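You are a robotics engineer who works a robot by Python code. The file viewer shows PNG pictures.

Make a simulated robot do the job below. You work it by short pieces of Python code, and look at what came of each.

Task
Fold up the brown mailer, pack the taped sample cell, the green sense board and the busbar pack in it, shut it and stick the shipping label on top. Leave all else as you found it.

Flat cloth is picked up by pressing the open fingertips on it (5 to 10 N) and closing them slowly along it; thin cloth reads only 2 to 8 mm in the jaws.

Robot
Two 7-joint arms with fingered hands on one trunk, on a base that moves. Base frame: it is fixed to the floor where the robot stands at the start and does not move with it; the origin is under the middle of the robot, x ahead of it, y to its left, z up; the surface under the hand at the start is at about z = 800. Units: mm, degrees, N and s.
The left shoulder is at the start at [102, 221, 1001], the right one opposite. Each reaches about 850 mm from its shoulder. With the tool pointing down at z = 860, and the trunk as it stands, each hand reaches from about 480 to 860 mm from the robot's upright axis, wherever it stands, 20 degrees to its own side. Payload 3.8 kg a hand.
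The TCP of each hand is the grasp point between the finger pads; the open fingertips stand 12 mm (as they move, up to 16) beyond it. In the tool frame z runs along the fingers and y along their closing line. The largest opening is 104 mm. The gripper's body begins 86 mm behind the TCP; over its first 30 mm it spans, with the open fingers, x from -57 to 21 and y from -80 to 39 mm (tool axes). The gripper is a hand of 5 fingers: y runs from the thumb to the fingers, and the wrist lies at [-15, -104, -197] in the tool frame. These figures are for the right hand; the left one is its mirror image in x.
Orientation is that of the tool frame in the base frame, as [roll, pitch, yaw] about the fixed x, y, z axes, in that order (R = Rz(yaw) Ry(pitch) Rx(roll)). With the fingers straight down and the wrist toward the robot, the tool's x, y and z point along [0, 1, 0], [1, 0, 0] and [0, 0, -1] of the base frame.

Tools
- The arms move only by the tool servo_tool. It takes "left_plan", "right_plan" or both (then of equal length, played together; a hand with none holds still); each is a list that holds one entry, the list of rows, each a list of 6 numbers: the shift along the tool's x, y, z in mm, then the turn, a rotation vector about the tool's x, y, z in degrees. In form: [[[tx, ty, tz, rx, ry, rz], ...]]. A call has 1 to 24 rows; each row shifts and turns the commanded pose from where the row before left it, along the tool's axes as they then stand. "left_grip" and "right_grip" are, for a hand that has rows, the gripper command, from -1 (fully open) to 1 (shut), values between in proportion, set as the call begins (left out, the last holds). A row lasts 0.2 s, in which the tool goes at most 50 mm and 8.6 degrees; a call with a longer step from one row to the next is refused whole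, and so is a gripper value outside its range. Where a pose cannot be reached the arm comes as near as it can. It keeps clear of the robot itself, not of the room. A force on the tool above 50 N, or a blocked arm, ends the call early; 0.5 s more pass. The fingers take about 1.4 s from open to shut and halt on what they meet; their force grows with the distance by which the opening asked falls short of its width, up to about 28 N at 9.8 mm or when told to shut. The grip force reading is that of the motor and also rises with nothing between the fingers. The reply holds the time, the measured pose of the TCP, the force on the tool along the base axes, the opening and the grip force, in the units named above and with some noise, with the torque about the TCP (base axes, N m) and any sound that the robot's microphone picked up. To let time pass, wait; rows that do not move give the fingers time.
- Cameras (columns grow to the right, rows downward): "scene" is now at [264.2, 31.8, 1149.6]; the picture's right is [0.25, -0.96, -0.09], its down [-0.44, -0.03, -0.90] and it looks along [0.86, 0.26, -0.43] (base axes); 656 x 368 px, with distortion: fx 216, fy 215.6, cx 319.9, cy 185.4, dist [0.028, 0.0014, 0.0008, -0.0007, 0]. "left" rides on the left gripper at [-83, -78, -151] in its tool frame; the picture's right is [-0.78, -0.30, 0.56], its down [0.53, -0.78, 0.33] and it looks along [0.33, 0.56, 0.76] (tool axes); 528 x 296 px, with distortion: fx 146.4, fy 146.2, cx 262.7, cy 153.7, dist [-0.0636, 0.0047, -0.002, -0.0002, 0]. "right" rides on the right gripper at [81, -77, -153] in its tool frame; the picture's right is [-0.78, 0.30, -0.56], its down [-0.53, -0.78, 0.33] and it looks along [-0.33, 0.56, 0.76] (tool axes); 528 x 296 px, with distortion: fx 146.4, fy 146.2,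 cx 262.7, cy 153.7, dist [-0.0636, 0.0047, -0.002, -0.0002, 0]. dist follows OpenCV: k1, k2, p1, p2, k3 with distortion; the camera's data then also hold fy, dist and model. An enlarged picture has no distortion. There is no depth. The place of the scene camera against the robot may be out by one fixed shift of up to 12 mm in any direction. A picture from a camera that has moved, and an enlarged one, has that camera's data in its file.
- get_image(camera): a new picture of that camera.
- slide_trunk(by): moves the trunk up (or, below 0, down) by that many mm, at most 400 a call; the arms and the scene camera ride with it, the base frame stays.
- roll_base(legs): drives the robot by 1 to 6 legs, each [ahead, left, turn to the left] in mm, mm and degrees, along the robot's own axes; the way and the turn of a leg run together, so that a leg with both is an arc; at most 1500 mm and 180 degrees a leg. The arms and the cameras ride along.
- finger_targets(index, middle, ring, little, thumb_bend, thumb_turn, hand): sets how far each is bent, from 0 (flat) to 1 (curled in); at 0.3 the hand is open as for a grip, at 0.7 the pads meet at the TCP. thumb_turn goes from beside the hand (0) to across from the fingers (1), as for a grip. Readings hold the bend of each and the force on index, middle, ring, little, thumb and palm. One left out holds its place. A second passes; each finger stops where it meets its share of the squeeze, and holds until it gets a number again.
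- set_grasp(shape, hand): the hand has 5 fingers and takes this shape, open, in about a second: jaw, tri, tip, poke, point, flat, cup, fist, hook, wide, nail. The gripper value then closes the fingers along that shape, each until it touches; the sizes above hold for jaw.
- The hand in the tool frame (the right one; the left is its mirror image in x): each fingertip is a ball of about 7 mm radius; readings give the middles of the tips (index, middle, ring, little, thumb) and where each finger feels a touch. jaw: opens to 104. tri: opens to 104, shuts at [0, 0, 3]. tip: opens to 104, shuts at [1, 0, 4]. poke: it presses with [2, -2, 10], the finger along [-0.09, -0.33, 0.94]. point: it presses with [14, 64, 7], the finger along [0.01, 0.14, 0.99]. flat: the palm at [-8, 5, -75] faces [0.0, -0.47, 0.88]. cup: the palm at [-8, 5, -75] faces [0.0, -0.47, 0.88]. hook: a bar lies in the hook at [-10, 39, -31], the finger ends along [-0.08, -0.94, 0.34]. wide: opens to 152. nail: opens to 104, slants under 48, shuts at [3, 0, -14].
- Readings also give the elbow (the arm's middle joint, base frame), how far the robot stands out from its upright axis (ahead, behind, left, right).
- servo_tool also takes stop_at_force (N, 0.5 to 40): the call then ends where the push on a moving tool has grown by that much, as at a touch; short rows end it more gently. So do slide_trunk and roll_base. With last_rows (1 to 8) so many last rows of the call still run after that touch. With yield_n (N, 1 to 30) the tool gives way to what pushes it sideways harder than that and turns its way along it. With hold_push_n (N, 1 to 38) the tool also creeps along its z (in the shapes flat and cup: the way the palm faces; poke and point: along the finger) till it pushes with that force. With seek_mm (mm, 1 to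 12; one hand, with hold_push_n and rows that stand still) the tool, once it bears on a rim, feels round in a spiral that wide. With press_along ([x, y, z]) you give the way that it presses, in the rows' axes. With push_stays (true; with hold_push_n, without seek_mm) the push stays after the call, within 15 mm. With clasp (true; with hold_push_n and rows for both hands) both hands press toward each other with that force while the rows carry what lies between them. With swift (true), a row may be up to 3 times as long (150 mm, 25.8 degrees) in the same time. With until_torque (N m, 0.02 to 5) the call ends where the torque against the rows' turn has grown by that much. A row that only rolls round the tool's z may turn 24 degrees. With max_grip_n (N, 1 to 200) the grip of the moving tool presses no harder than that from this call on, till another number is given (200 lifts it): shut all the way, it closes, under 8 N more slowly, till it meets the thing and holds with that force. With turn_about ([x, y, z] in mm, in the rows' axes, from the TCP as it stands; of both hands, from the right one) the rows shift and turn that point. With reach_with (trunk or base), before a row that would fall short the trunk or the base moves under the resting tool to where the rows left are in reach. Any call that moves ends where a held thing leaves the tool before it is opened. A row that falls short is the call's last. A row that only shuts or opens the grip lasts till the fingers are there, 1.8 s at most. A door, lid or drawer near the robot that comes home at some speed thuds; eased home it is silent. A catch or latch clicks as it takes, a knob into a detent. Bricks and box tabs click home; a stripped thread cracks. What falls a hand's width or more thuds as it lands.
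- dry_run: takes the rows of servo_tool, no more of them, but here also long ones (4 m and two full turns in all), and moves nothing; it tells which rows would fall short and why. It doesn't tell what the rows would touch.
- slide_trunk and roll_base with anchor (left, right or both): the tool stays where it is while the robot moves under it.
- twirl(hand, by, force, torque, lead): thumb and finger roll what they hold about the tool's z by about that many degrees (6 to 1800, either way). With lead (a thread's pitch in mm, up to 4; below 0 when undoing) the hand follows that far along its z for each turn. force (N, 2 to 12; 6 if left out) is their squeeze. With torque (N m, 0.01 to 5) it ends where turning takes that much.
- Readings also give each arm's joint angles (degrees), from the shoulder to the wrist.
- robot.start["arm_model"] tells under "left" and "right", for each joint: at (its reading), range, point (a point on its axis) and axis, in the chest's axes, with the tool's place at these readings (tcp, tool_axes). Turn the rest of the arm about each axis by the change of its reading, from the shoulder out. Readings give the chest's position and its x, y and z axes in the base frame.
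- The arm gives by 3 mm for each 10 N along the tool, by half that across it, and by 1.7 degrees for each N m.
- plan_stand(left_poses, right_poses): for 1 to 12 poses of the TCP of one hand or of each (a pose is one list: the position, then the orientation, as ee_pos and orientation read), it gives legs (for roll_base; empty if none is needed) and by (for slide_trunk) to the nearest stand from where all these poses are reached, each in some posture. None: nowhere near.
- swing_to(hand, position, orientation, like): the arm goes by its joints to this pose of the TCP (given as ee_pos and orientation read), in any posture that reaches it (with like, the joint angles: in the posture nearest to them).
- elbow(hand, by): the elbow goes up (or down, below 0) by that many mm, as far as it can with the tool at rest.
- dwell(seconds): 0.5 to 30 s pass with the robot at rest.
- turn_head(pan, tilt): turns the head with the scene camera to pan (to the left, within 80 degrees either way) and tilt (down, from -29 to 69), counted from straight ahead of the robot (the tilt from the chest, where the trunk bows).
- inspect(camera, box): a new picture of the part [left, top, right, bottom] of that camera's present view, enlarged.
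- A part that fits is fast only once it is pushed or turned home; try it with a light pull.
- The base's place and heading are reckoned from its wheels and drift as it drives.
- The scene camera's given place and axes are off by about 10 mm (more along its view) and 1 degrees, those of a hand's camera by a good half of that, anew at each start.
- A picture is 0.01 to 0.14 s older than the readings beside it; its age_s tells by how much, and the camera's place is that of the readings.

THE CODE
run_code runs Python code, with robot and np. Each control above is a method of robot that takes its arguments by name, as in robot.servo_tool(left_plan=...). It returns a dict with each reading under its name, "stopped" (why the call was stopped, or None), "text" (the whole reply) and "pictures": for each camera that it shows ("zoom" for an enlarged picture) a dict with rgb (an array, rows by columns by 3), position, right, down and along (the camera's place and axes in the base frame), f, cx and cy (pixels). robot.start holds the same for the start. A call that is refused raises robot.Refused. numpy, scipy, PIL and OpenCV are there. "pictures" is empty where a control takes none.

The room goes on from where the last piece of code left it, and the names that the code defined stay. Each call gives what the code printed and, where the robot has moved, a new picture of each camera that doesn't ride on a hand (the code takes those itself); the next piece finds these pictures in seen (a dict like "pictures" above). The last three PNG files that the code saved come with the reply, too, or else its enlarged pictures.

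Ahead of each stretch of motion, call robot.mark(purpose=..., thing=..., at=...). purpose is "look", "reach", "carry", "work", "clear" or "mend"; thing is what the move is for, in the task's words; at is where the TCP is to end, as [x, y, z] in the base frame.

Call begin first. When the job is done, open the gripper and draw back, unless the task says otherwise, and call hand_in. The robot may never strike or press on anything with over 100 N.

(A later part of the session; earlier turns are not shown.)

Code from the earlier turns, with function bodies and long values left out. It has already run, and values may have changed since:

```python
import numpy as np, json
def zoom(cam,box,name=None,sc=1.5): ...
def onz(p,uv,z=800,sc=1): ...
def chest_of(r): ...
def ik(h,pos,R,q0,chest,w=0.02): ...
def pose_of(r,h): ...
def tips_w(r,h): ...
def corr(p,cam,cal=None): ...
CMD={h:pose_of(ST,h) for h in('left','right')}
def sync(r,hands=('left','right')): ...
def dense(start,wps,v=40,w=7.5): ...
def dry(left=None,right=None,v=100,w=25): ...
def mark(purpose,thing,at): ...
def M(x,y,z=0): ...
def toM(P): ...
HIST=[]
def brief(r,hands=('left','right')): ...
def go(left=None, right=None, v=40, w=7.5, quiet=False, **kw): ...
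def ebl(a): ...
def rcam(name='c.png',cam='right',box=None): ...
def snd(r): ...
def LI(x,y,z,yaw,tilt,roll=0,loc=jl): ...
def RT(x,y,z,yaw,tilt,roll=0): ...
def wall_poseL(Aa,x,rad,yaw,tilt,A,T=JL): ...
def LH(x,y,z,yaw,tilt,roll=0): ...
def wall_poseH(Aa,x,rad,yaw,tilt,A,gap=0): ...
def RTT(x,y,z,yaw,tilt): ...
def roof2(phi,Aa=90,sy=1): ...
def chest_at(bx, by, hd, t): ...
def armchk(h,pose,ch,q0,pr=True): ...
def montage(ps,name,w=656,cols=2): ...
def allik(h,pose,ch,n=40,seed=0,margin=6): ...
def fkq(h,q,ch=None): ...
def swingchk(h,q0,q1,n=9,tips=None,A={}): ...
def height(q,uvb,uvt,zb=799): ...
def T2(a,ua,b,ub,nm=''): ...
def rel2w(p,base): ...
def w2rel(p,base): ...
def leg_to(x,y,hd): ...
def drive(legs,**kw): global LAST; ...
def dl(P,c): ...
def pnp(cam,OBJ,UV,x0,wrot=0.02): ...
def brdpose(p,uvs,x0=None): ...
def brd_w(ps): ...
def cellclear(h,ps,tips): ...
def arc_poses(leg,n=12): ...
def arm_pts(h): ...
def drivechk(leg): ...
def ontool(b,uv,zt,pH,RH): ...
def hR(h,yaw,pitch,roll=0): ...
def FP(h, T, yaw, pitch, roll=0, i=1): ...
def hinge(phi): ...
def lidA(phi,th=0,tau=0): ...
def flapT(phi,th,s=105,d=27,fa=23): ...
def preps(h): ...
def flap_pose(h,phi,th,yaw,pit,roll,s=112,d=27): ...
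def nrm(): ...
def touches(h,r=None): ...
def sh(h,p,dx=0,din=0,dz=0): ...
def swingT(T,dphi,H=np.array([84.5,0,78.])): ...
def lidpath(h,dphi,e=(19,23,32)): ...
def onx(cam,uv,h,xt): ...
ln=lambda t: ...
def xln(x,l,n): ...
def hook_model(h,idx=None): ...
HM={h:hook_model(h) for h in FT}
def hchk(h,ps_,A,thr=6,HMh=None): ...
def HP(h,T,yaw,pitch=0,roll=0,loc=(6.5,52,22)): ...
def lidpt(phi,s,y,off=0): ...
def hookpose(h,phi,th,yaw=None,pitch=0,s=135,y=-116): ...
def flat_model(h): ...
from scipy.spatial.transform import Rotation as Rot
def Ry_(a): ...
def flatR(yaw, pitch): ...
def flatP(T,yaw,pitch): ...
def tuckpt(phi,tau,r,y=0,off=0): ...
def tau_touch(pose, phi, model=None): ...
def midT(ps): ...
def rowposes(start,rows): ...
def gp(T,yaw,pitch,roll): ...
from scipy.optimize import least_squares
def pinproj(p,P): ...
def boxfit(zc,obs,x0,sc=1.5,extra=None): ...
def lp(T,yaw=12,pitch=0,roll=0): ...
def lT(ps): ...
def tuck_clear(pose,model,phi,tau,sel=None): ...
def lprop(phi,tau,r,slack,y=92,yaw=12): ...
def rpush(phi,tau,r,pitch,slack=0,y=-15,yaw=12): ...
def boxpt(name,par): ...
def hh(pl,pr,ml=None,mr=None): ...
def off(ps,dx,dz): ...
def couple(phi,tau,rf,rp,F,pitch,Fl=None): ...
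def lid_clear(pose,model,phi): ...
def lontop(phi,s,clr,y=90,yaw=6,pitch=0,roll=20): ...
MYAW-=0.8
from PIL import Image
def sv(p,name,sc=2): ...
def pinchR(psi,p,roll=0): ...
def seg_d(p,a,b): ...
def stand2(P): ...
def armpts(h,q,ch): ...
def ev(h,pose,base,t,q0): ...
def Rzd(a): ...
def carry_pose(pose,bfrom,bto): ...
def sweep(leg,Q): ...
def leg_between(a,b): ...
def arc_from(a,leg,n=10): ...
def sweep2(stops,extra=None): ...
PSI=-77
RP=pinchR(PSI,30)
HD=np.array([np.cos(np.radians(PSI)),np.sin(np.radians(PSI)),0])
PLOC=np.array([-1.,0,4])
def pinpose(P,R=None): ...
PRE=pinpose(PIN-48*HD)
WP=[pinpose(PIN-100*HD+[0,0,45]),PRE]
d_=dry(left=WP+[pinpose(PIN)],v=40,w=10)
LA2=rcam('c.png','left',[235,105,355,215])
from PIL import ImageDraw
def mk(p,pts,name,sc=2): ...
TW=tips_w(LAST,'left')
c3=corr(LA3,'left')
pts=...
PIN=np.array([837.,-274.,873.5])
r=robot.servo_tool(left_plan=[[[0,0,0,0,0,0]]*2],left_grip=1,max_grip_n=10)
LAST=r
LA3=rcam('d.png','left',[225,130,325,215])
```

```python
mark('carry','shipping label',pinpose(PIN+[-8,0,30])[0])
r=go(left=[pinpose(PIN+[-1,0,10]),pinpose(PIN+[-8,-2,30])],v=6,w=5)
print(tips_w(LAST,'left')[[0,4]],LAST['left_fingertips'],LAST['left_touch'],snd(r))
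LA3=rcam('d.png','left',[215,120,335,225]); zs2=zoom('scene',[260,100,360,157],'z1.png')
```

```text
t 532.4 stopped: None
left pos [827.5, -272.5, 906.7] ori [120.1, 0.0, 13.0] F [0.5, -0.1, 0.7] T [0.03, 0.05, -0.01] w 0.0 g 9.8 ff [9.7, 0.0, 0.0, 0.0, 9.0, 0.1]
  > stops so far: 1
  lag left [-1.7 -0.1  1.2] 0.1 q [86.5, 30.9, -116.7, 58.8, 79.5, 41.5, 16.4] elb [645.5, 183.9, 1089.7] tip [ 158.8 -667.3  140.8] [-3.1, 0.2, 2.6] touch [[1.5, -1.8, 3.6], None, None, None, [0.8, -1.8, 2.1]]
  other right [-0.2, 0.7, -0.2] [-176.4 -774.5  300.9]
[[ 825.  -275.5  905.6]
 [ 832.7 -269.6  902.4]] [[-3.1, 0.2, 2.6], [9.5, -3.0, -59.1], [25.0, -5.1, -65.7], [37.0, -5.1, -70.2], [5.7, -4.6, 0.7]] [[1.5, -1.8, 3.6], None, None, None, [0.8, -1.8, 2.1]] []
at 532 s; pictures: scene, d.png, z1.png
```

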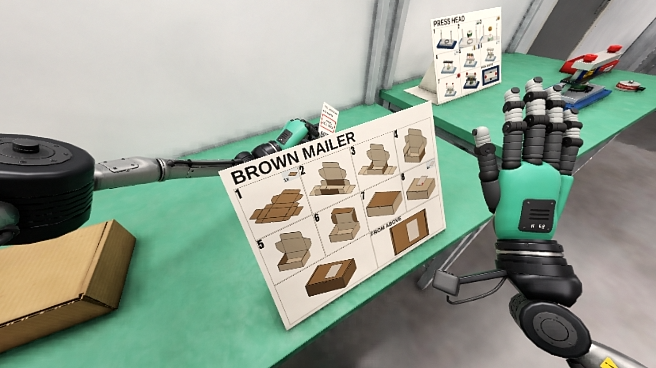

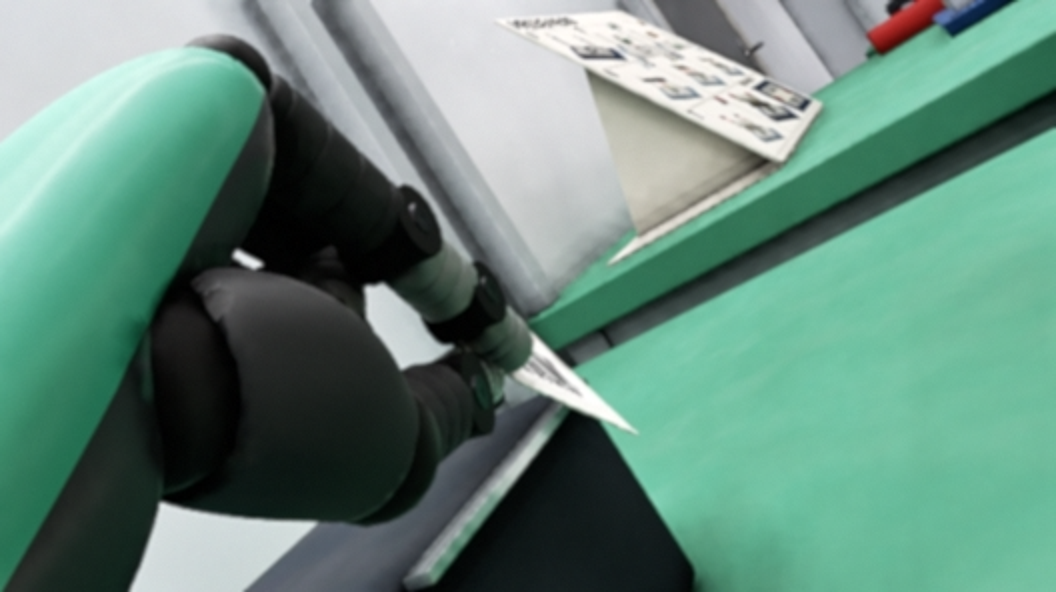

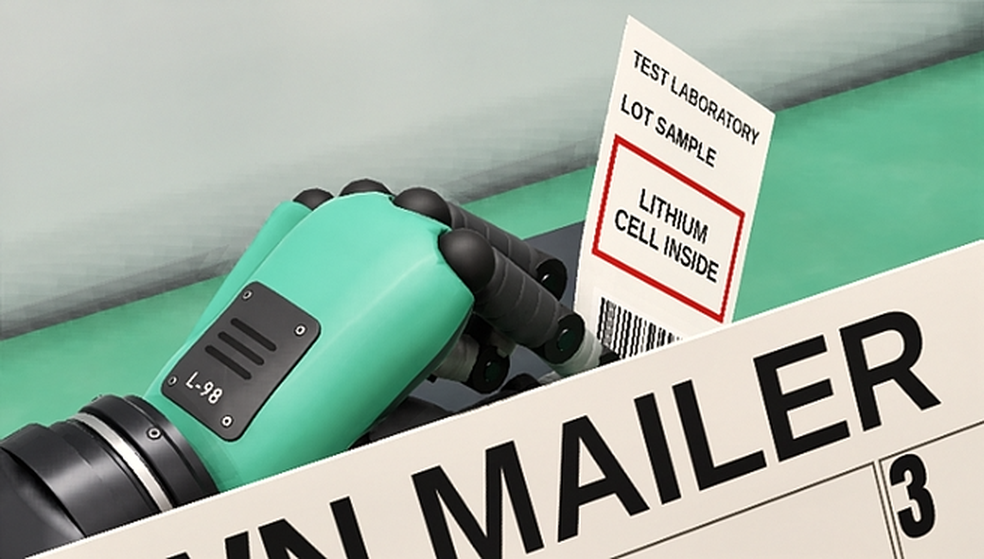

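```python
r=robot.dwell(seconds=0.5); LAST=r; HIST.append(r); brief(r,('left',)); print(LAST['left_fingertips'],LAST['left_bend'],LAST['left_touch'])
LA3=rcam('d.png','left',[245,140,325,205]); zs2=zoom('scene',[290,98,360,142],'z1.png')
```

```text
t 532.9 stopped: None
left pos [827.5, -272.5, 906.7] ori [119.9, 0.1, 13.0] F [0.5, -1.0, 0.2] T [-0.03, 0.01, 0.02] w 0.0 g 9.8 ff [9.7, 0.0, 0.0, 0.0, 9.4, 0.0]
  > stops so far: 1
[[-2.3, -3.7, 1.3], [8.5, -3.3, -57.8], [25.6, -4.8, -64.2], [36.6, -5.7, -69.2], [7.5, -6.6, 1.8]] [0.72, 1.0, 1.0, 1.0, 0.7, 1.0] [[1.7, -4.2, 2.0], None, None, None, [2.2, -4.0, -0.1]]
at 533 s; pictures: scene, d.png, z1.png
```

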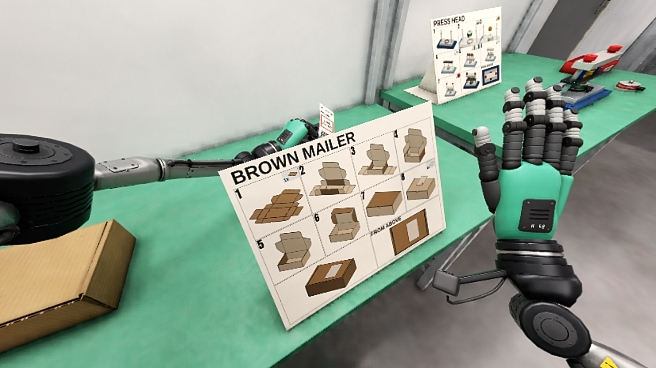

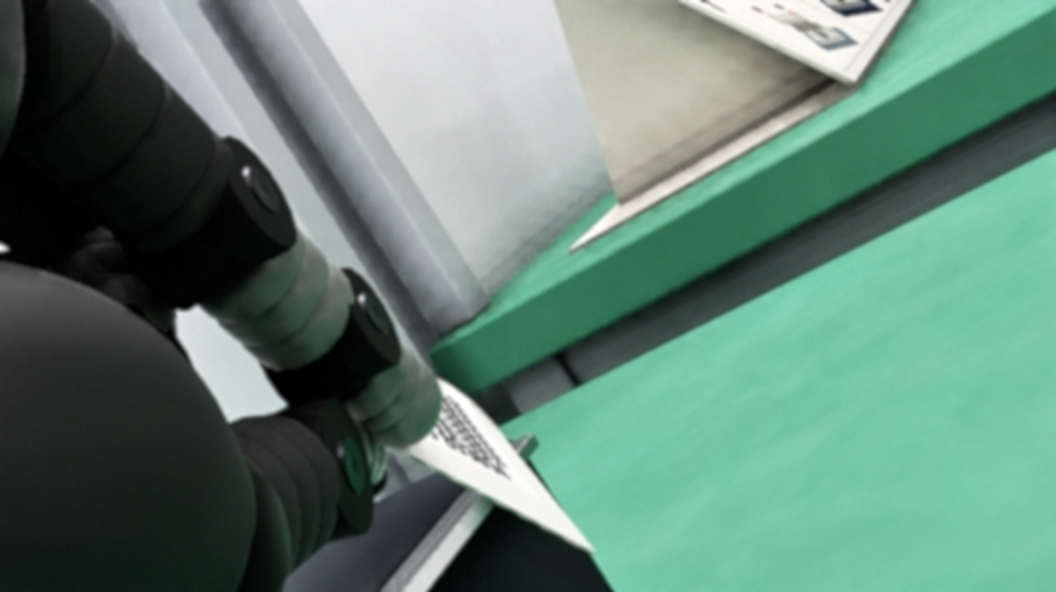

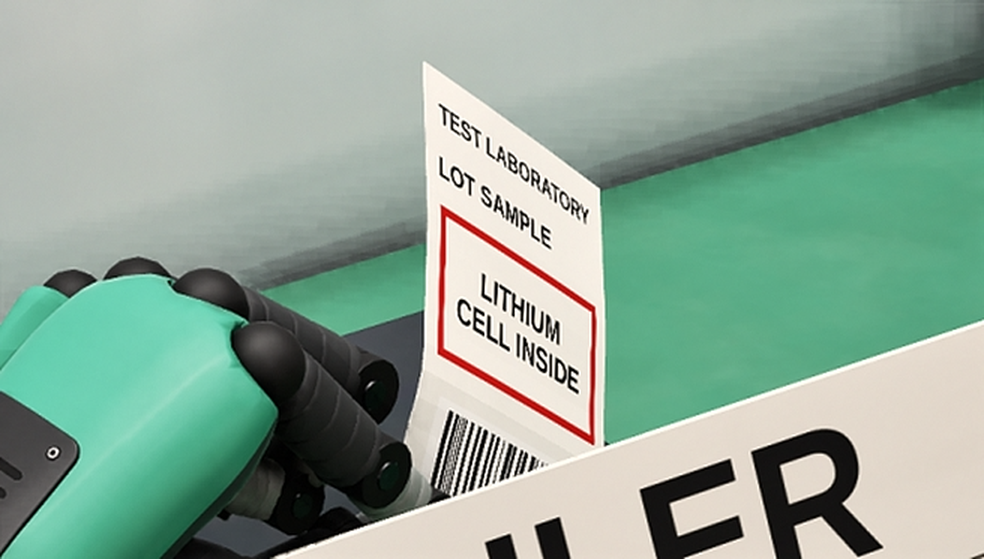

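```python
r=robot.servo_tool(left_plan=[[[0,0,0,0,0,0]]*2],max_grip_n=3); LAST=r; HIST.append(r); brief(r,('left',))
print(LAST['left_fingertips'],LAST['left_bend'],LAST['left_touch'],snd(r))
LA3=rcam('d.png','left',[245,140,325,205]); zs2=zoom('scene',[290,98,360,142],'z1.png')
```

```text
t 533.8 stopped: None
left pos [827.4, -272.5, 906.6] ori [119.9, 0.1, 13.0] F [0.4, 0.3, -0.1] T [-0.02, 0.02, 0.01] w 0.0 g 3.2 ff [5.4, 0.0, 0.0, 0.1, 6.0, 0.0]
  > stops so far: 1
[[-3.4, -1.8, 1.3], [8.9, -3.1, -53.4], [24.2, -5.5, -62.2], [35.5, -6.5, -66.9], [7.5, -6.6, 1.8]] [0.71, 0.97, 0.99, 1.0, 0.7, 1.0] [[2.2, -3.0, 1.8], None, None, None, [1.1, -4.3, 1.9]] []
at 534 s; pictures: scene, d.png, z1.png
```

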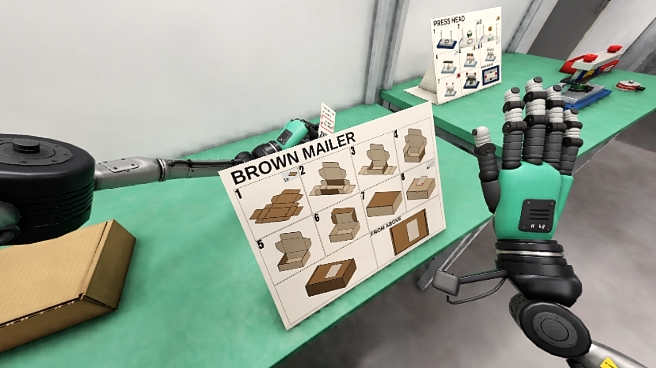

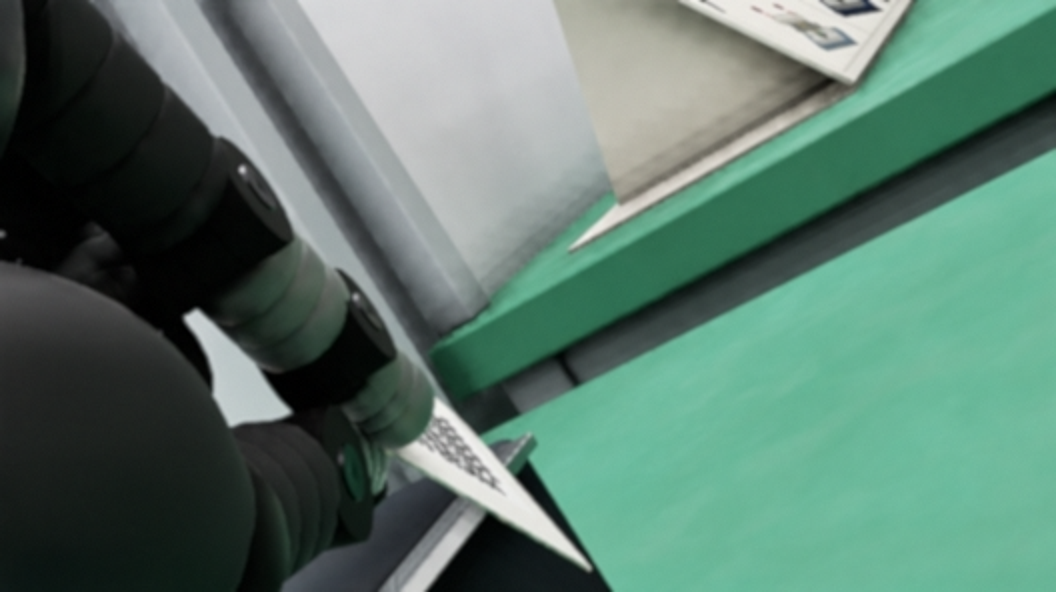

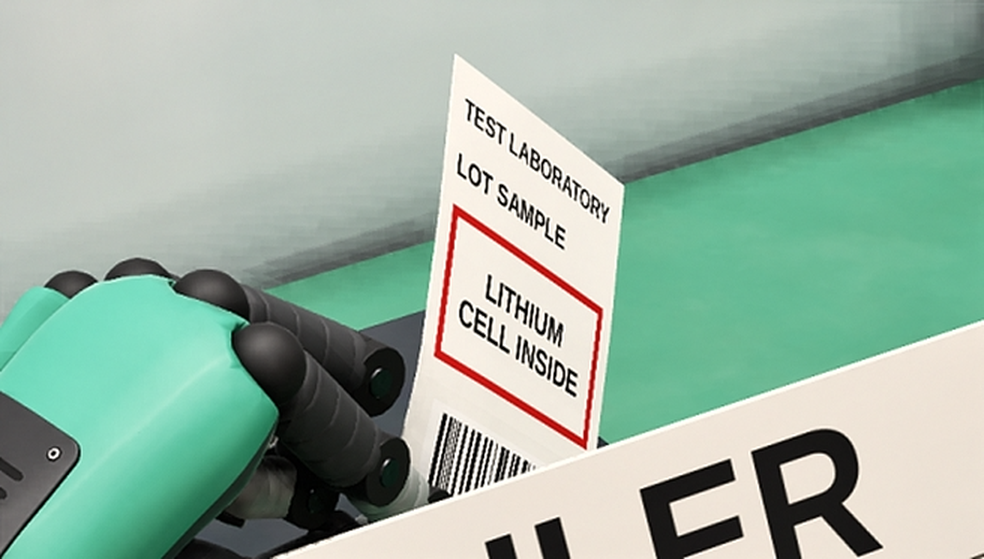

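```python
import cv2
LW,LL=77.,115.
# label frame: a along its length from the near (barcode) end, b to its left from the middle, n up
Hh=cv2.getPerspectiveTransform(np.float32([(309,129),(478,177),(540,574),(329,528)]),np.float32([(LL,LW/2),(LL,-LW/2),(0,-LW/2),(0,LW/2)]))
RED=cv2.perspectiveTransform(np.float32([[(329,237),(483,279),(500,397),(335,356)]]),Hh)[0]; print(RED)
def fitlabel(obs,x0,pinch=None):
    def res(x):
        R=Rot.from_rotvec(x[3:]).as_matrix(); o=[]
        for p,sc,ab,uv in obs:
            o.append((pinproj(p,x[:3]+R@np.r_[ab,0])+0.5)*sc-np.array(uv))
        o=np.concatenate(o)
        if pinch is not None: o=np.r_[o,10*R[:,2]@(pinch-x[:3])]
        return o
    s=least_squares(res,x0,x_scale=[1,1,1,.01,.01,.01]); print('res',s.fun.round()); return s.x[:3],Rot.from_rotvec(s.x[3:]).as_matrix()
s2=corr(zs2,'scene'); c3=corr(LA3,'left')
obs=[(s2,1.5,(LL,LW/2),(455,54)),(s2,1.5,(LL,-LW/2),(625,185))]+[(s2,1.5,RED[i],uv) for i,uv in enumerate([(454,205),(601,309),(586,449),(435,356)])]+[(c3,2,(0,-LW/2),(592,571))]
TW=tips_w(LAST,'left'); pc_=(TW[0]+TW[4])/2
O,RL=fitlabel(obs,np.r_[820,-295,885,(Rot.from_euler('xy',[30,-60],degrees=True)).as_rotvec()],pc_)
pT,RT=pose_of(LAST,'left')
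np.set_printoptions(precision=2)
LO_t=RT.T@(O-pT); LR_t=RT.T@RL
print('origin',O,'axes (cols)',RL); print('in tool',LO_t,LR_t); print('pinch on label',RL.T@(pc_-O))
for ab in [(0,LW/2),(0,-LW/2),(LL,LW/2),(LL,-LW/2)]: print(ab,O+RL@np.r_[ab,0])
```

```text
[[ 79.6  32.4]
 [ 79.3 -33.5]
 [ 44.1 -33.2]
 [ 44.2  32.8]]
res [ 4. -4. -1. -3.  1.  3. -4.  2. -5. -3.  1. -1.  7. -2.  2.]
origin [ 831.56 -287.91  881.04] axes (cols) [[ 0.59 -0.19 -0.79]
 [-0.47  0.71 -0.52]
 [ 0.66  0.68  0.33]]
in tool [  0.64 -14.21  26.57] [[ 0.47 -0.02 -0.88]
 [ 0.86  0.22  0.45]
 [ 0.18 -0.98  0.12]]
pinch on label [ 4.71 26.57  0.24]
(0, 38.5) [ 824.42 -260.47  907.08]
(0, -38.5) [ 838.71 -315.35  854.99]
(115.0, 38.5) [ 892.31 -314.47  982.58]
(115.0, -38.5) [ 906.6  -369.35  930.49]
at 534 s; pictures: none, as the robot has not moved
```

```python
PINL=np.array([4.7,26.6,0]); PIN_t=LO_t+LR_t@PINL; print('pinch in tool',PIN_t)
def labR(tb,ta,yaw=0):   # label axes in the world: right edge down by tb, far end down by ta
    return Rzd(MYAW+yaw)@Ry_(ta)@Rot.from_euler('x',tb,degrees=True).as_matrix()
def holdpose(P,RLw):
    R=RLw@LR_t.T; return (np.array(P,float)-R@PIN_t,R)
from scipy.spatial.transform import Slerp
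Rfin=holdpose((0,0,0),labR(22,10))[1]; Rnow=CMD['left'][1]
print('turn',np.degrees(np.linalg.norm(Rot.from_matrix(Rfin@Rnow.T).as_rotvec())),Rfin)
sl=Slerp([0,1],Rot.from_matrix([Rnow,Rfin]))
def wp(P,f):
    R=sl(f).as_matrix(); return (np.array(P,float)-R@PIN_t,R)
p0=CMD['left'][0]+Rnow@PIN_t; print(p0)
CW=[wp(p0+[-8,3,30],0),wp(p0+[-12,40,75],0.05),wp((812,-90,1000),0.2),wp((780,120,1010),0.55),wp((725,310,1005),0.9),wp(M(-52,12,185),1)]
q=np.array(LAST['left_joint angles']); ch=chest_of(LAST)
for ps in CW+[holdpose(M(-52,12,125),labR(22,10))]:
    q,e,a=ik('left',ps[0],ps[1],q,ch); pts,rad,p,R=armpts('left',q,ch)
    print(np.round(ps[0]),np.round(q),round(e),round(a),'elb',np.round(pts[7]),'wr',np.round(pts[16]),'cam',np.round(pts[17]),'stand',round((stand2(pts)-rad).min()))
print(dry(left=CW+[holdpose(M(-52,12,125),labR(22,10))],v=60,w=12)['text'][:300])
```

```text
pinch in tool [ 2.26 -4.31  1.49]
turn 66.54971051772975 [[ 0.35  0.94  0.03]
 [ 0.27 -0.07 -0.96]
 [-0.9   0.34 -0.28]]
[ 831.2  -271.05  901.02]
[ 821. -269.  936.] [  90.   35. -115.   66.   81.   38.   13.] 0 0 elb [ 650.  205. 1105.] wr [786. -49. 944.] cam [ 697. -112.  945.] stand 41
[ 817. -232.  981.] [  95.   46. -114.   80.   84.   34.   11.] 0 0 elb [ 654.  257. 1130.] wr [779. -12. 987.] cam [691. -76. 994.] stand 44
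[ 811.  -91. 1005.] [ 101.   72. -118.  101.   75.   33.   23.] 0 0 elb [ 614.  387. 1144.] wr [ 763.  127. 1007.] cam [ 681.   60. 1030.] stand 56
[ 781.  120. 1015.] [  83.  109. -103.  114.   49.   38.   66.] 0 0 elb [ 476.  507. 1163.] wr [ 710.  332. 1012.] cam [ 650.  262. 1072.] stand 227
[ 728.  310. 1009.] [  67.  130. -105.  108.   42.   61.   96.] 0 0 elb [ 387.  519. 1230.] wr [ 634.  514. 1012.] cam [ 609.  448. 1096.] stand 285
[695. 402. 988.] [  66.  131. -115.   95.   40.   75.  103.] 0 0 elb [ 383.  519. 1231.] wr [596. 603. 994.] cam [ 582.  540. 1082.] stand 285
[695. 402. 928.] [  72.  122. -126.   89.   42.   78.   97.] 0 0 elb [ 411.  523. 1195.] wr [596. 603. 934.] cam [ 582.  540. 1022.] stand 285
every row is in reach
left fingertips at the last pose, as now bent (base frame): [[691.0, 399.0, 932.0], [691.0, 455.0, 936.0], [695.0, 467.0, 923.0], [697.0, 476.0, 914.0], [690.0, 402.0, 921.0]]
every row is in reach
left fingertips at the last pose, as now bent (base frame): [[691.0, 399.0, 932.0], [691.0, 455.0, 936.0], [695.0, 467.0, 923.0], [697.0, 476.0, 914.0], [690.0, 402.0, 921.0]]
at 534 s; pictures: scene
```

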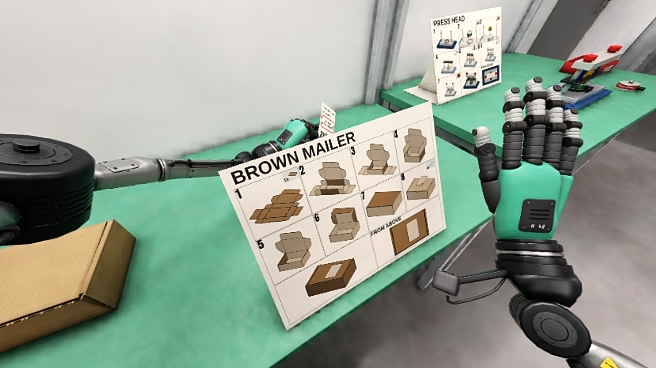

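```python
print(len(dense(CMD['left'],CW,42,8)))
mark('carry','shipping label',CW[-1][0])
r=go(left=CW,v=42,w=8)
print(LAST['left_fingertips'],LAST['left_touch'],snd(LAST))
r=robot.turn_head(pan=68,tilt=36); LAST=r; HIST.append(r)
print(LAST['left_fingertips'],LAST['left_finger forces'])
pl=rcam('d.png','left')
```

```text
21
t 538.9 stopped: None
left pos [693.2, 402.7, 991.0] ori [130.2, 63.3, 38.9] F [0.2, 0.9, -0.4] T [0.0, 0.01, 0.01] w 0.0 g 3.1 ff [4.7, 0.0, 0.1, 0.1, 4.1, 0.1]
  > stops so far: 1
  lag left [-1.61  0.4   3.07] 0.6 q [75.2, 134.3, -115.5, 95.6, 31.5, 71.4, 109.3] elb [354.0, 522.5, 1213.8] tip [-14.12   9.02 210.18] [-1.5, 1.0, 2.6] touch [[0.7, -2.8, 3.3], None, None, None, [1.4, -4.6, 4.3]]
  other right [-0.7, 0.1, -0.2] [-176.57 -774.16  301.1 ]
[[-1.5, 1.0, 2.6], [8.9, -3.1, -53.4], [24.5, -5.7, -59.5], [36.3, -6.9, -65.7], [4.1, -8.2, 4.0]] [[0.7, -2.8, 3.3], None, None, None, [1.4, -4.6, 4.3]] []
[[-1.5, 1.0, 2.6], [8.9, -3.1, -53.4], [24.5, -5.7, -59.5], [36.3, -6.9, -65.7], [4.1, -8.2, 4.0]] [4.7, 0.0, 0.1, 0.0, 4.1, 0.0]
at 541 s; pictures: scene, d.png
```

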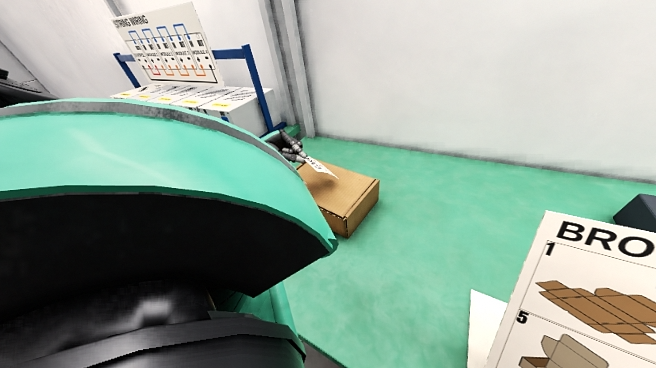

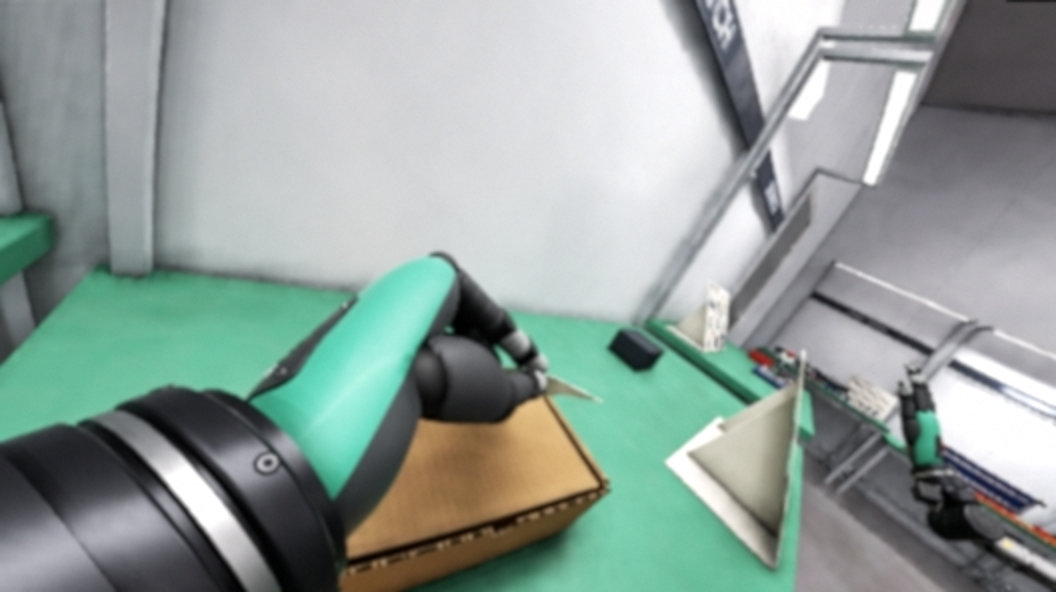

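```python
zs2=zoom('scene',[275,125,395,245],'z1.png'); zs3=zoom('scene',[285,140,350,190],'c.png')
LA3=rcam('d.png','left',[225,155,335,265])
```

```text
at 541 s; pictures: z1.png, c.png, d.png
```

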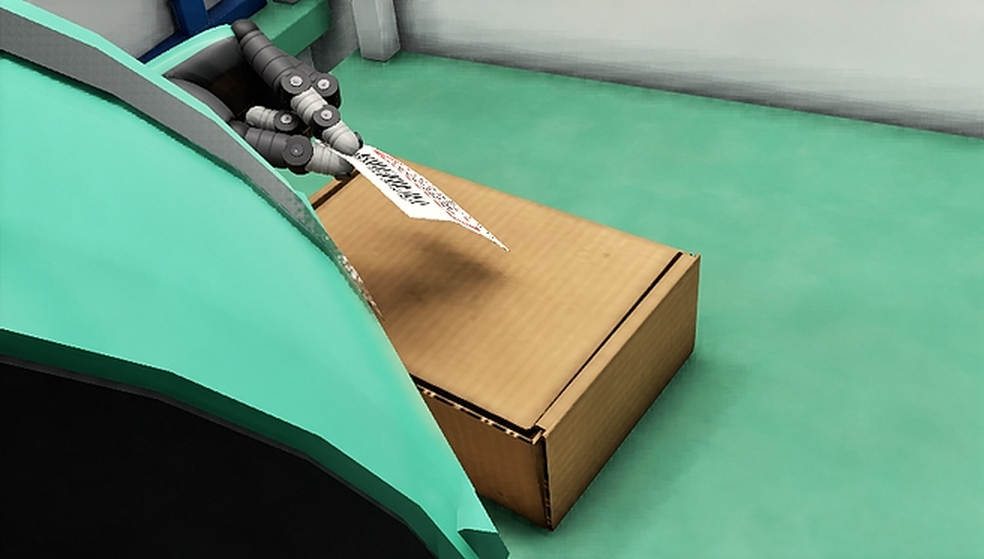

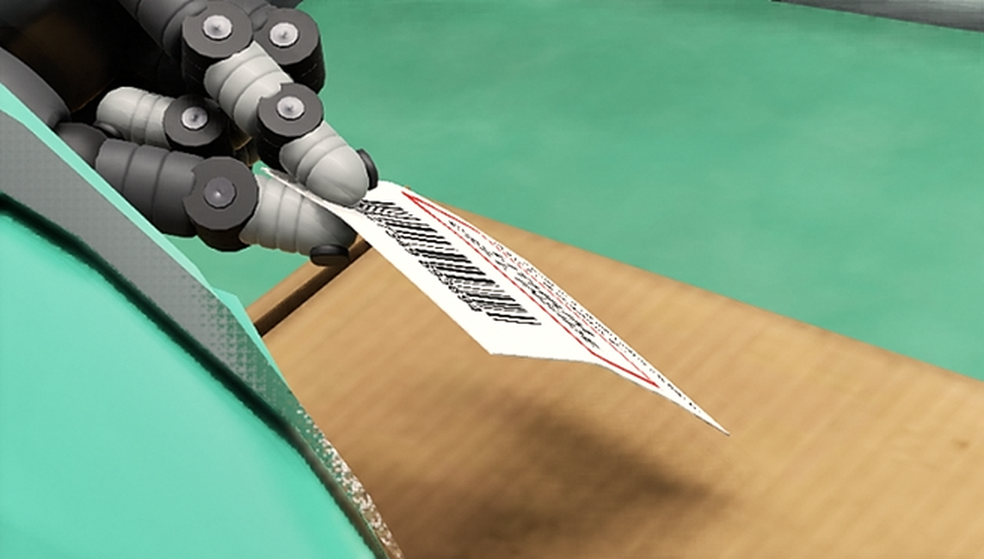

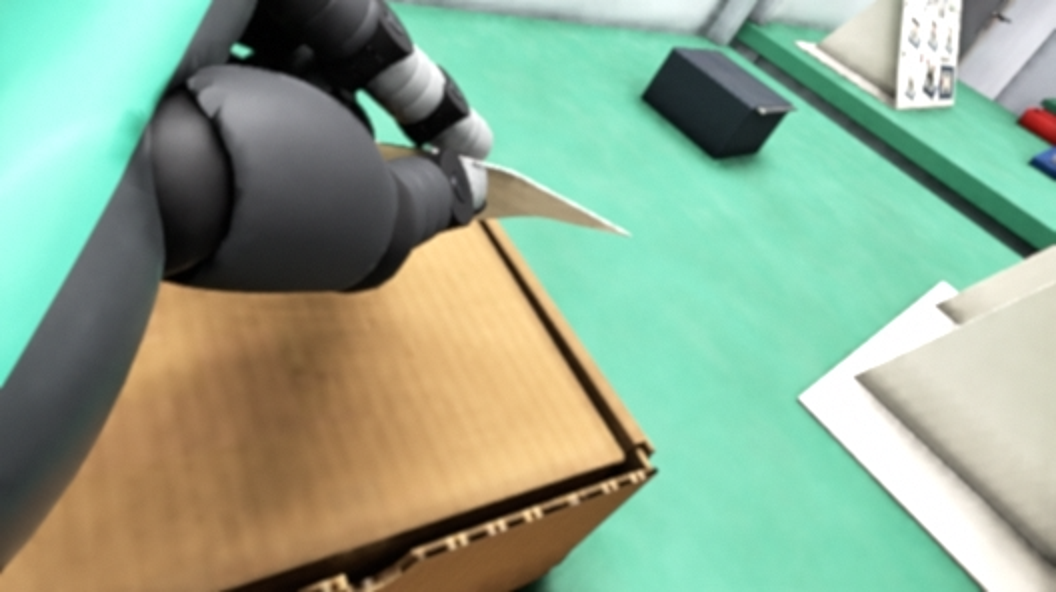

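```python
np.set_printoptions(precision=1)
s2=corr(zs2,'scene'); s3=corr(zs3,'scene'); c3=corr(LA3,'left')
print('scene: FR top',toM(onz(s2,(547,437),799+78,1.5)),'FR bot',toM(onz(s2,(552,530),799,1.5)),'BR top',toM(onz(s2,(700,256),799+80,1.5)),'BR bot',toM(onz(s2,(694,350),799,1.5)))
print('left: FR top',toM(onz(c3,(657,468),799+78,2)),'notch',toM(onz(c3,(345,577),799+78,2)),toM(onz(c3,(417,550),799+78,2)))
def rayv(p,uv,sc):
    q=np.array(uv)/sc-0.5; d=np.array(p['along'])+np.array(p['right'])*(q[0]-p['cx'])/p['f']+np.array(p['down'])*(q[1]-p['cy'])/p['f']
    return np.array(p['position']),d/np.linalg.norm(d)
def tri2(r1,r2):
    A_=np.c_[r1[1],-r2[1]]; t=np.linalg.lstsq(A_,r2[0]-r1[0],rcond=None)[0]
    a,b=r1[0]+t[0]*r1[1],r2[0]+t[1]*r2[1]; return a,b
def onsphere(r_,C,R):
    o,d=r_; b=d@(C-o); disc=b*b-((C-o)@(C-o)-R*R)
    return [o+(b+s*np.sqrt(max(disc,0)))*d for s in (-1,1)]
TW=tips_w(LAST,'left'); pc_=(TW[0]+TW[4])/2; print('pinch',toM(pc_),'idx px',(pinproj(s3,TW[0])+.5)*1.5,'th px',(pinproj(s3,TW[4])+.5)*1.5)
a,b=tri2(rayv(s3,(490,352),1.5),rayv(c3,(631,235),2)); print('NR',toM(a),toM(b),np.linalg.norm(b-pc_))
NR=(a+b)/2
print('FR',[toM(x) for x in onsphere(rayv(s3,(731,435),1.5),NR,112)])
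print('NL',[toM(x) for x in onsphere(rayv(s3,(258,167),1.5),NR,76)])
```

```text
scene: FR top [ -82.3 -125.1   78. ] FR bot [ -82.2 -123.7    0. ] BR top [  80.1 -127.5   80. ] BR bot [  83. -126.    0.]
left: FR top [ -91.6 -124.3   78. ] notch [-89.9   9.9  78. ] [-89.7 -13.8  78. ]
pinch [-52.9  10.1 188.8] idx px [343.5 178.3] th px [329.8 226.8]
NR [-70.4 -44.9 179.3] [-71.4 -44.8 178.3] 58.83560483779906
FR [array([-114.5, -137.4,  224.3]), array([  9.4, -42.8, 100.8])]
NL [array([-110.1,  -34.1,  243. ]), array([-56.9,  28.1, 195. ])]
at 541 s; pictures: none, as the robot has not moved
```

```python
def tip_model():
    P,Rr,N=HM['left']; k=np.isin(N,['palm','wrist','cam']); P=list(P[k]);Rr=list(Rr[k]);N=list(N[k])
    def chain(pts,rads,nm):
        for a,b,r0,r1 in zip(pts[:-1],pts[1:],rads[:-1],rads[1:]):
            for t in np.linspace(0,1,5): P.append(np.array(a)+t*(np.array(b)-np.array(a))); Rr.append(r0+t*(r1-r0)); N.append(nm)
    chain([(-8,-50,-100),(-6,-48,-62),(0,-24,-20),(3,-10,3)],[20,19,11,8],'thumb')
    chain([(0,-22,-20),(3,-26,3)],[12,9],'thumb_open')
    chain([(43,31,-72),(40,18,-40),(38,-4,-44),(36,-7,-66)],[11,10,9,8],'lit')
    chain([(27,31,-72),(26,22,-32),(25,-4,-36),(25,-6,-60)],[11,10,9,8],'ring')
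    return np.array(P,float),np.array(Rr,float),np.array(N)
TM=tip_model()
def box_clear(pose,model):
    P,Rr,N=model; W=np.array([toM(pose[0]+pose[1]@p) for p in P])
    d=np.linalg.norm(np.maximum(0,np.maximum(np.array([-89,-127,0])-W,W-np.array([85,127,81]))),axis=1)-Rr
    return {str(n):round(d[N==n].min()) for n in set(N)},'table',round((W[:,2]-Rr).min())
sync(LAST,('left',))
PIN_t=np.array([1.3,-3.6,3.3])
Rlay=Rzd(MYAW+4)@Ry_(-17)@Rzd(-MYAW)@CMD['left'][1]
def layp(x,y,h): return (M(x,y,80+h)-Rlay@PIN_t,Rlay)
for h in (78,45,40,36): print(h,box_clear(layp(-39,5,h),TM))
print(dry(left=[layp(-32,5,78),layp(-39,5,40)],v=40,w=10)['text'][:60])
mark('carry','shipping label',layp(-39,5,40)[0])
r=go(left=[layp(-33,5,78)],v=10,w=4)
print(LAST['left_fingertips'])
zs2=zoom('scene',[285,145,385,215],'z1.png'); LA3=rcam('d.png','left',[215,150,335,250])
```

```text
78 ({'palm': 45, 'thumb': 53, 'wrist': 37, 'thumb_open': 53, 'lit': 51, 'cam': 147, 'ring': 59}, 'table', 88)
45 ({'palm': 12, 'thumb': 20, 'wrist': 9, 'thumb_open': 20, 'lit': 18, 'cam': 122, 'ring': 26}, 'table', 55)
40 ({'palm': 7, 'thumb': 15, 'wrist': 6, 'thumb_open': 15, 'lit': 13, 'cam': 119, 'ring': 21}, 'table', 50)
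36 ({'palm': 3, 'thumb': 11, 'wrist': 3, 'thumb_open': 11, 'lit': 9, 'cam': 116, 'ring': 17}, 'table', 46)
every row is in reach
left fingertips at the last pose, as now bent (base frame): [[706.0, 392.0, 924.0], [698.0, 448.0, 925.0], [704.0, 460.0, 913.0], [709.0, 469.0, 906.0], [702.0, 392.0, 913.0]]
every row is in reach
left fingertips at the last pose, as n
t 542.1 stopped: None
left pos [712.5, 395.1, 960.5] ori [111.0, 49.6, 27.0] F [-0.3, 0.2, 0.1] T [0.0, 0.03, -0.03] w 0.0 g 3.0 ff [4.7, 0.1, 0.1, 0.0, 3.9, 0.0]
  > stops so far: 1
  lag left [ 1.2 -0.4 -0.4] 0.3 q [92.7, 130.7, -128.3, 90.4, 34.7, 74.0, 91.2] elb [359.9, 531.8, 1147.0] tip [ -0.9   5.9 189.6] [-1.5, 1.0, 2.6] touch [[0.3, -1.8, 3.6], None, None, None, [1.1, -4.1, 3.2]]
  other right [-0.2, -0.9, 0.3] [-176.4 -774.1  301.1]
[[-1.5, 1.0, 2.6], [8.9, -3.1, -53.4], [24.5, -5.7, -59.5], [36.3, -6.9, -65.7], [4.1, -8.2, 4.0]]
at 542 s; pictures: scene, z1.png, d.png
```

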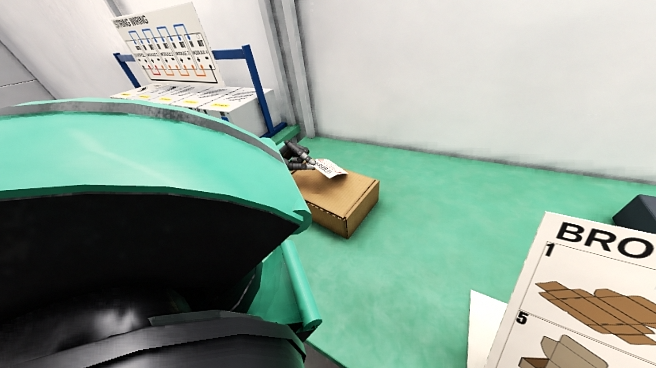

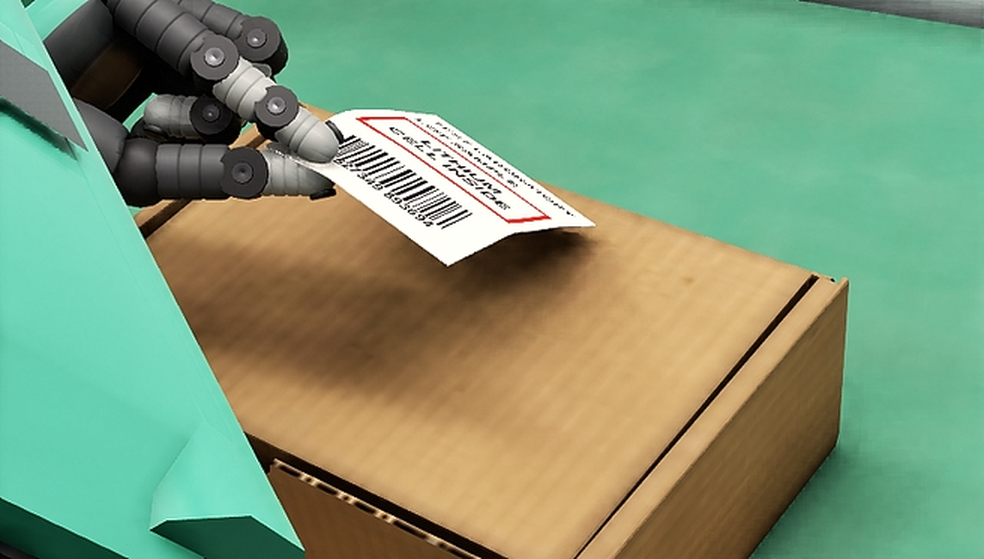

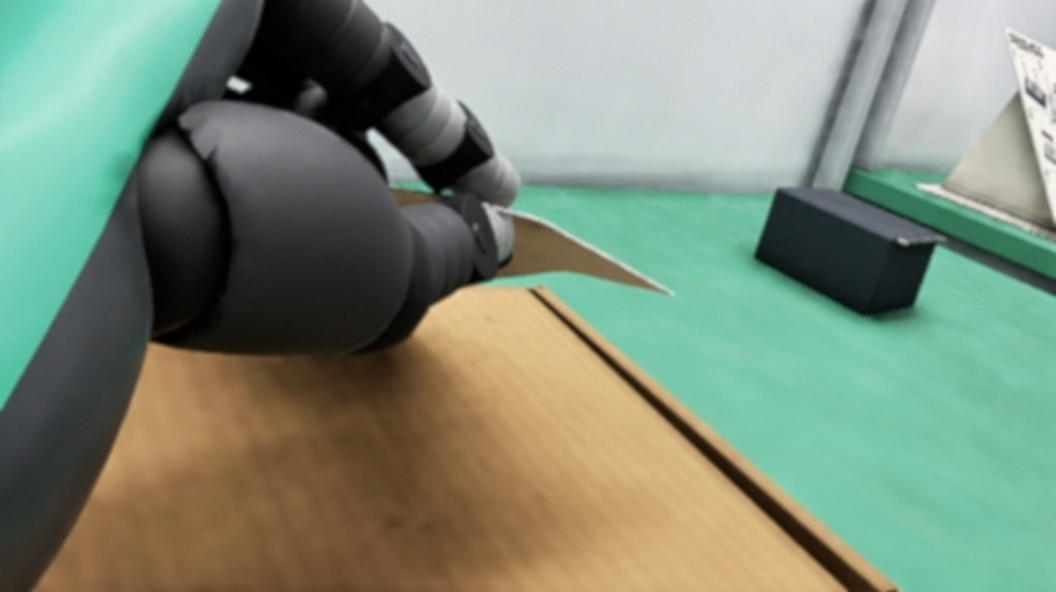

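```python
s3=corr(zs2,'scene'); c3=corr(LA3,'left')
TW=tips_w(LAST,'left'); pc_=(TW[0]+TW[4])/2; print('pinch',toM(pc_))
a,b=tri2(rayv(s3,(447,265),1.5),rayv(c3,(675,294),2)); NR=(a+b)/2; print('NR',toM(a),toM(b))
for R_ in (108,112): print('FR',[toM(x) for x in onsphere(rayv(s3,(595,225),1.5),NR,R_)])
FR=onsphere(rayv(s3,(595,225),1.5),NR,111)[1]
print('FL',[toM(x) for x in onsphere(rayv(s3,(388,110),1.5),FR,77)])
print('NL',[toM(x) for x in onsphere(rayv(s3,(268,148),1.5),NR,76)])
```

```text
pinch [-31.7   4.7 157.6]
NR [-40.6 -52.  143.3] [-41.2 -52.1 142.6]
FR [array([ -74.9, -130.1,  209.4]), array([ 53.8, -42.5,  91.9])]
FR [array([ -77.8, -132.1,  212.1]), array([ 56.7, -40.5,  89.3])]
FL [array([ 31.3,  27.6, 133.2]), array([ 31.3,  27.6, 133.2])]
NL [array([-80.3, -26.5, 202.7]), array([-35.1,  21.9, 159.5])]
at 542 s; pictures: none, as the robot has not moved
```

```python
print(box_clear(layp(-39,-1,43),TM))
r=go(left=[layp(-30,-1,67),layp(-35,-1,55),layp(-39,-1,43)],v=6,w=4)
print(LAST['left_fingertips'],LAST['left_touch'])
zs2=zoom('scene',[285,145,385,215],'z1.png'); LA3=rcam('d.png','left',[205,140,335,250])
```

```text
({'palm': 10, 'thumb': 18, 'wrist': 7, 'thumb_open': 18, 'lit': 16, 'cam': 121, 'ring': 24}, 'table', 53)
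t 544.2 stopped: None
left pos [704.6, 389.6, 924.8] ori [111.0, 49.8, 26.7] F [-0.1, -0.9, -0.6] T [0.0, -0.03, 0.02] w 0.0 g 3.4 ff [4.7, 0.1, 0.0, 0.0, 4.0, 0.1]
  > stops so far: 1
  lag left [-0.1 -0.6 -1.1] 0.3 q [97.0, 128.2, -136.2, 87.5, 35.5, 76.0, 87.1] elb [372.8, 531.7, 1133.3] tip [ -8.1  -0.5 153.9] [-1.5, 1.0, 2.6] touch [[0.8, -2.8, 2.5], None, None, None, [0.6, -4.2, 3.6]]
  other right [0.0, 0.5, -0.3] [-176.4 -774.2  301. ]
[[-1.5, 1.0, 2.6], [8.9, -3.1, -53.4], [24.5, -5.7, -59.5], [36.3, -6.9, -65.7], [4.1, -8.2, 4.0]] [[0.8, -2.8, 2.5], None, None, None, [0.6, -4.2, 3.6]]
at 544 s; pictures: scene, z1.png, d.png
```

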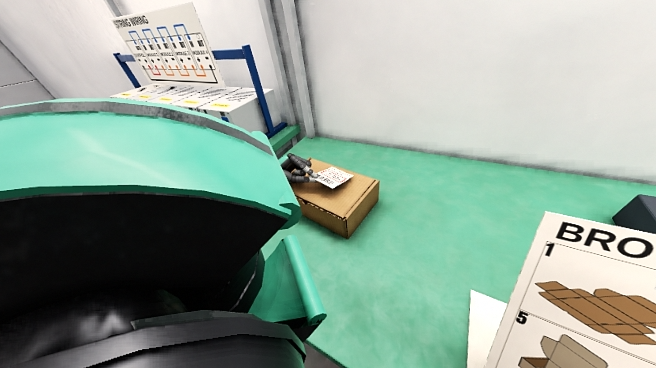

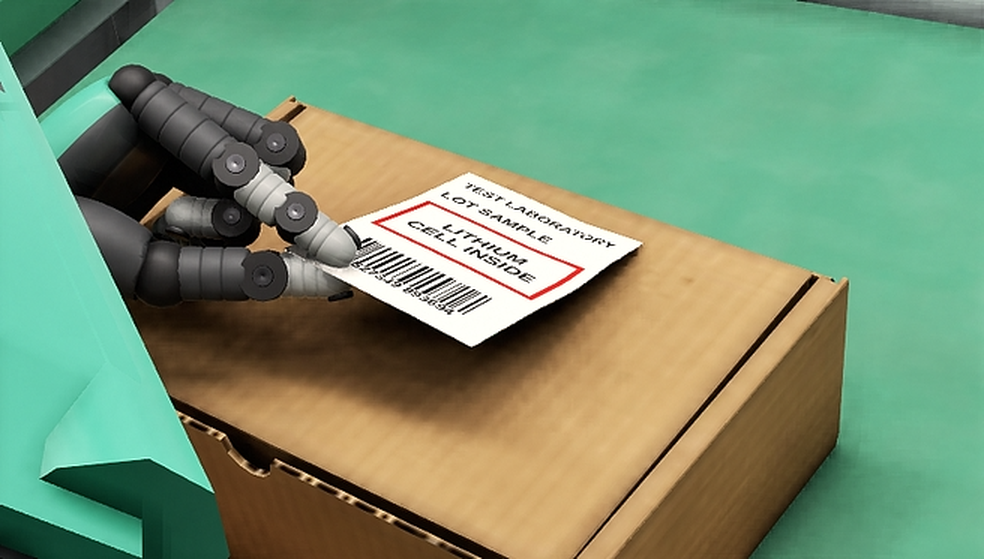

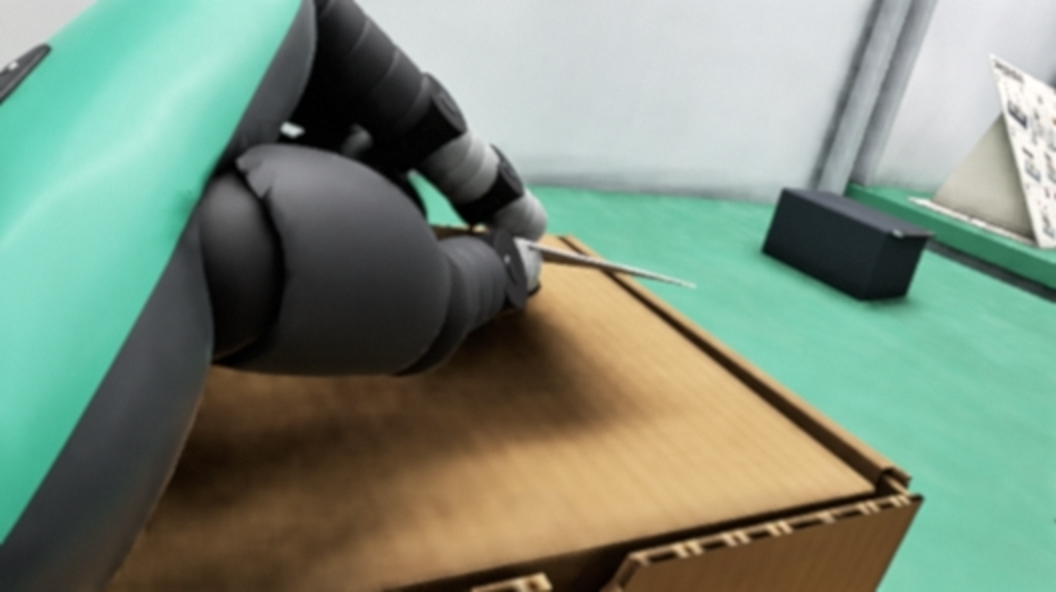

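```python
s3=corr(zs2,'scene')
print('FL',toM(onz(s3,(470,172),799+82,1.5)),'FR',toM(onz(s3,(641,244),799+82,1.5)),'lid back corners',toM(onz(s3,(305,106),799+80,1.5)),toM(onz(s3,(811,274),799+80,1.5)))
mark('clear','shipping label',layp(-58,40,62)[0])
r=robot.servo_tool(left_plan=[[[0,0,0,0,0,0]]],left_grip=0.45); LAST=r; HIST.append(r); brief(r,('left',))
r=go(left=[layp(-50,12,47),layp(-58,40,62)],v=10,w=4,retry=True)
print(LAST['left_fingertips'],LAST['left_touch'],snd(LAST))
zs2=zoom('scene',[285,145,385,215],'z1.png'); LA3=rcam('d.png','left',[205,140,345,260])
```

```text
FL [70.5 25.  82. ] FR [ 62.7 -56.   82. ] lid back corners [ 79.4 116.6  80. ] [  78.1 -114.7   80. ]
t 545.9 stopped: None
left pos [704.7, 389.5, 925.0] ori [111.0, 49.7, 27.0] F [-0.2, 0.1, 0.9] T [0.03, -0.01, 0.0] w 36.8 g 0.0 ff [0.0, 0.0, 0.0, 0.0, 0.9, 0.1]
  > stops so far: 1
t 547.9 stopped: None
left pos [690.3, 430.9, 946.6] ori [111.3, 49.9, 27.2] F [0.3, 0.2, 0.3] T [-0.02, 0.02, 0.01] w 31.9 g 0.1 ff [0.0, 0.1, 0.0, 0.1, 1.0, 0.0]
  > stops so far: 1
  lag left [ 0.  -2.1  1.7] 0.3 q [93.5, 130.7, -132.4, 83.3, 34.2, 81.6, 92.3] elb [363.4, 531.5, 1146.5] tip [-26.7  39.  175.6] [-0.3, 20.9, 4.0] touch [None, None, None, None, [-3.8, -20.1, 1.5]]
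  other right [-0.7, 0.4, -0.4] [-176.6 -774.3  301.1]
[[-0.3, 20.9, 4.0], [8.4, -3.6, -47.2], [24.1, -6.2, -56.4], [37.0, -8.4, -62.2], [0.1, -25.6, 3.2]] [None, None, None, None, [-3.8, -20.1, 1.5]] []
at 548 s; pictures: scene, z1.png, d.png
```

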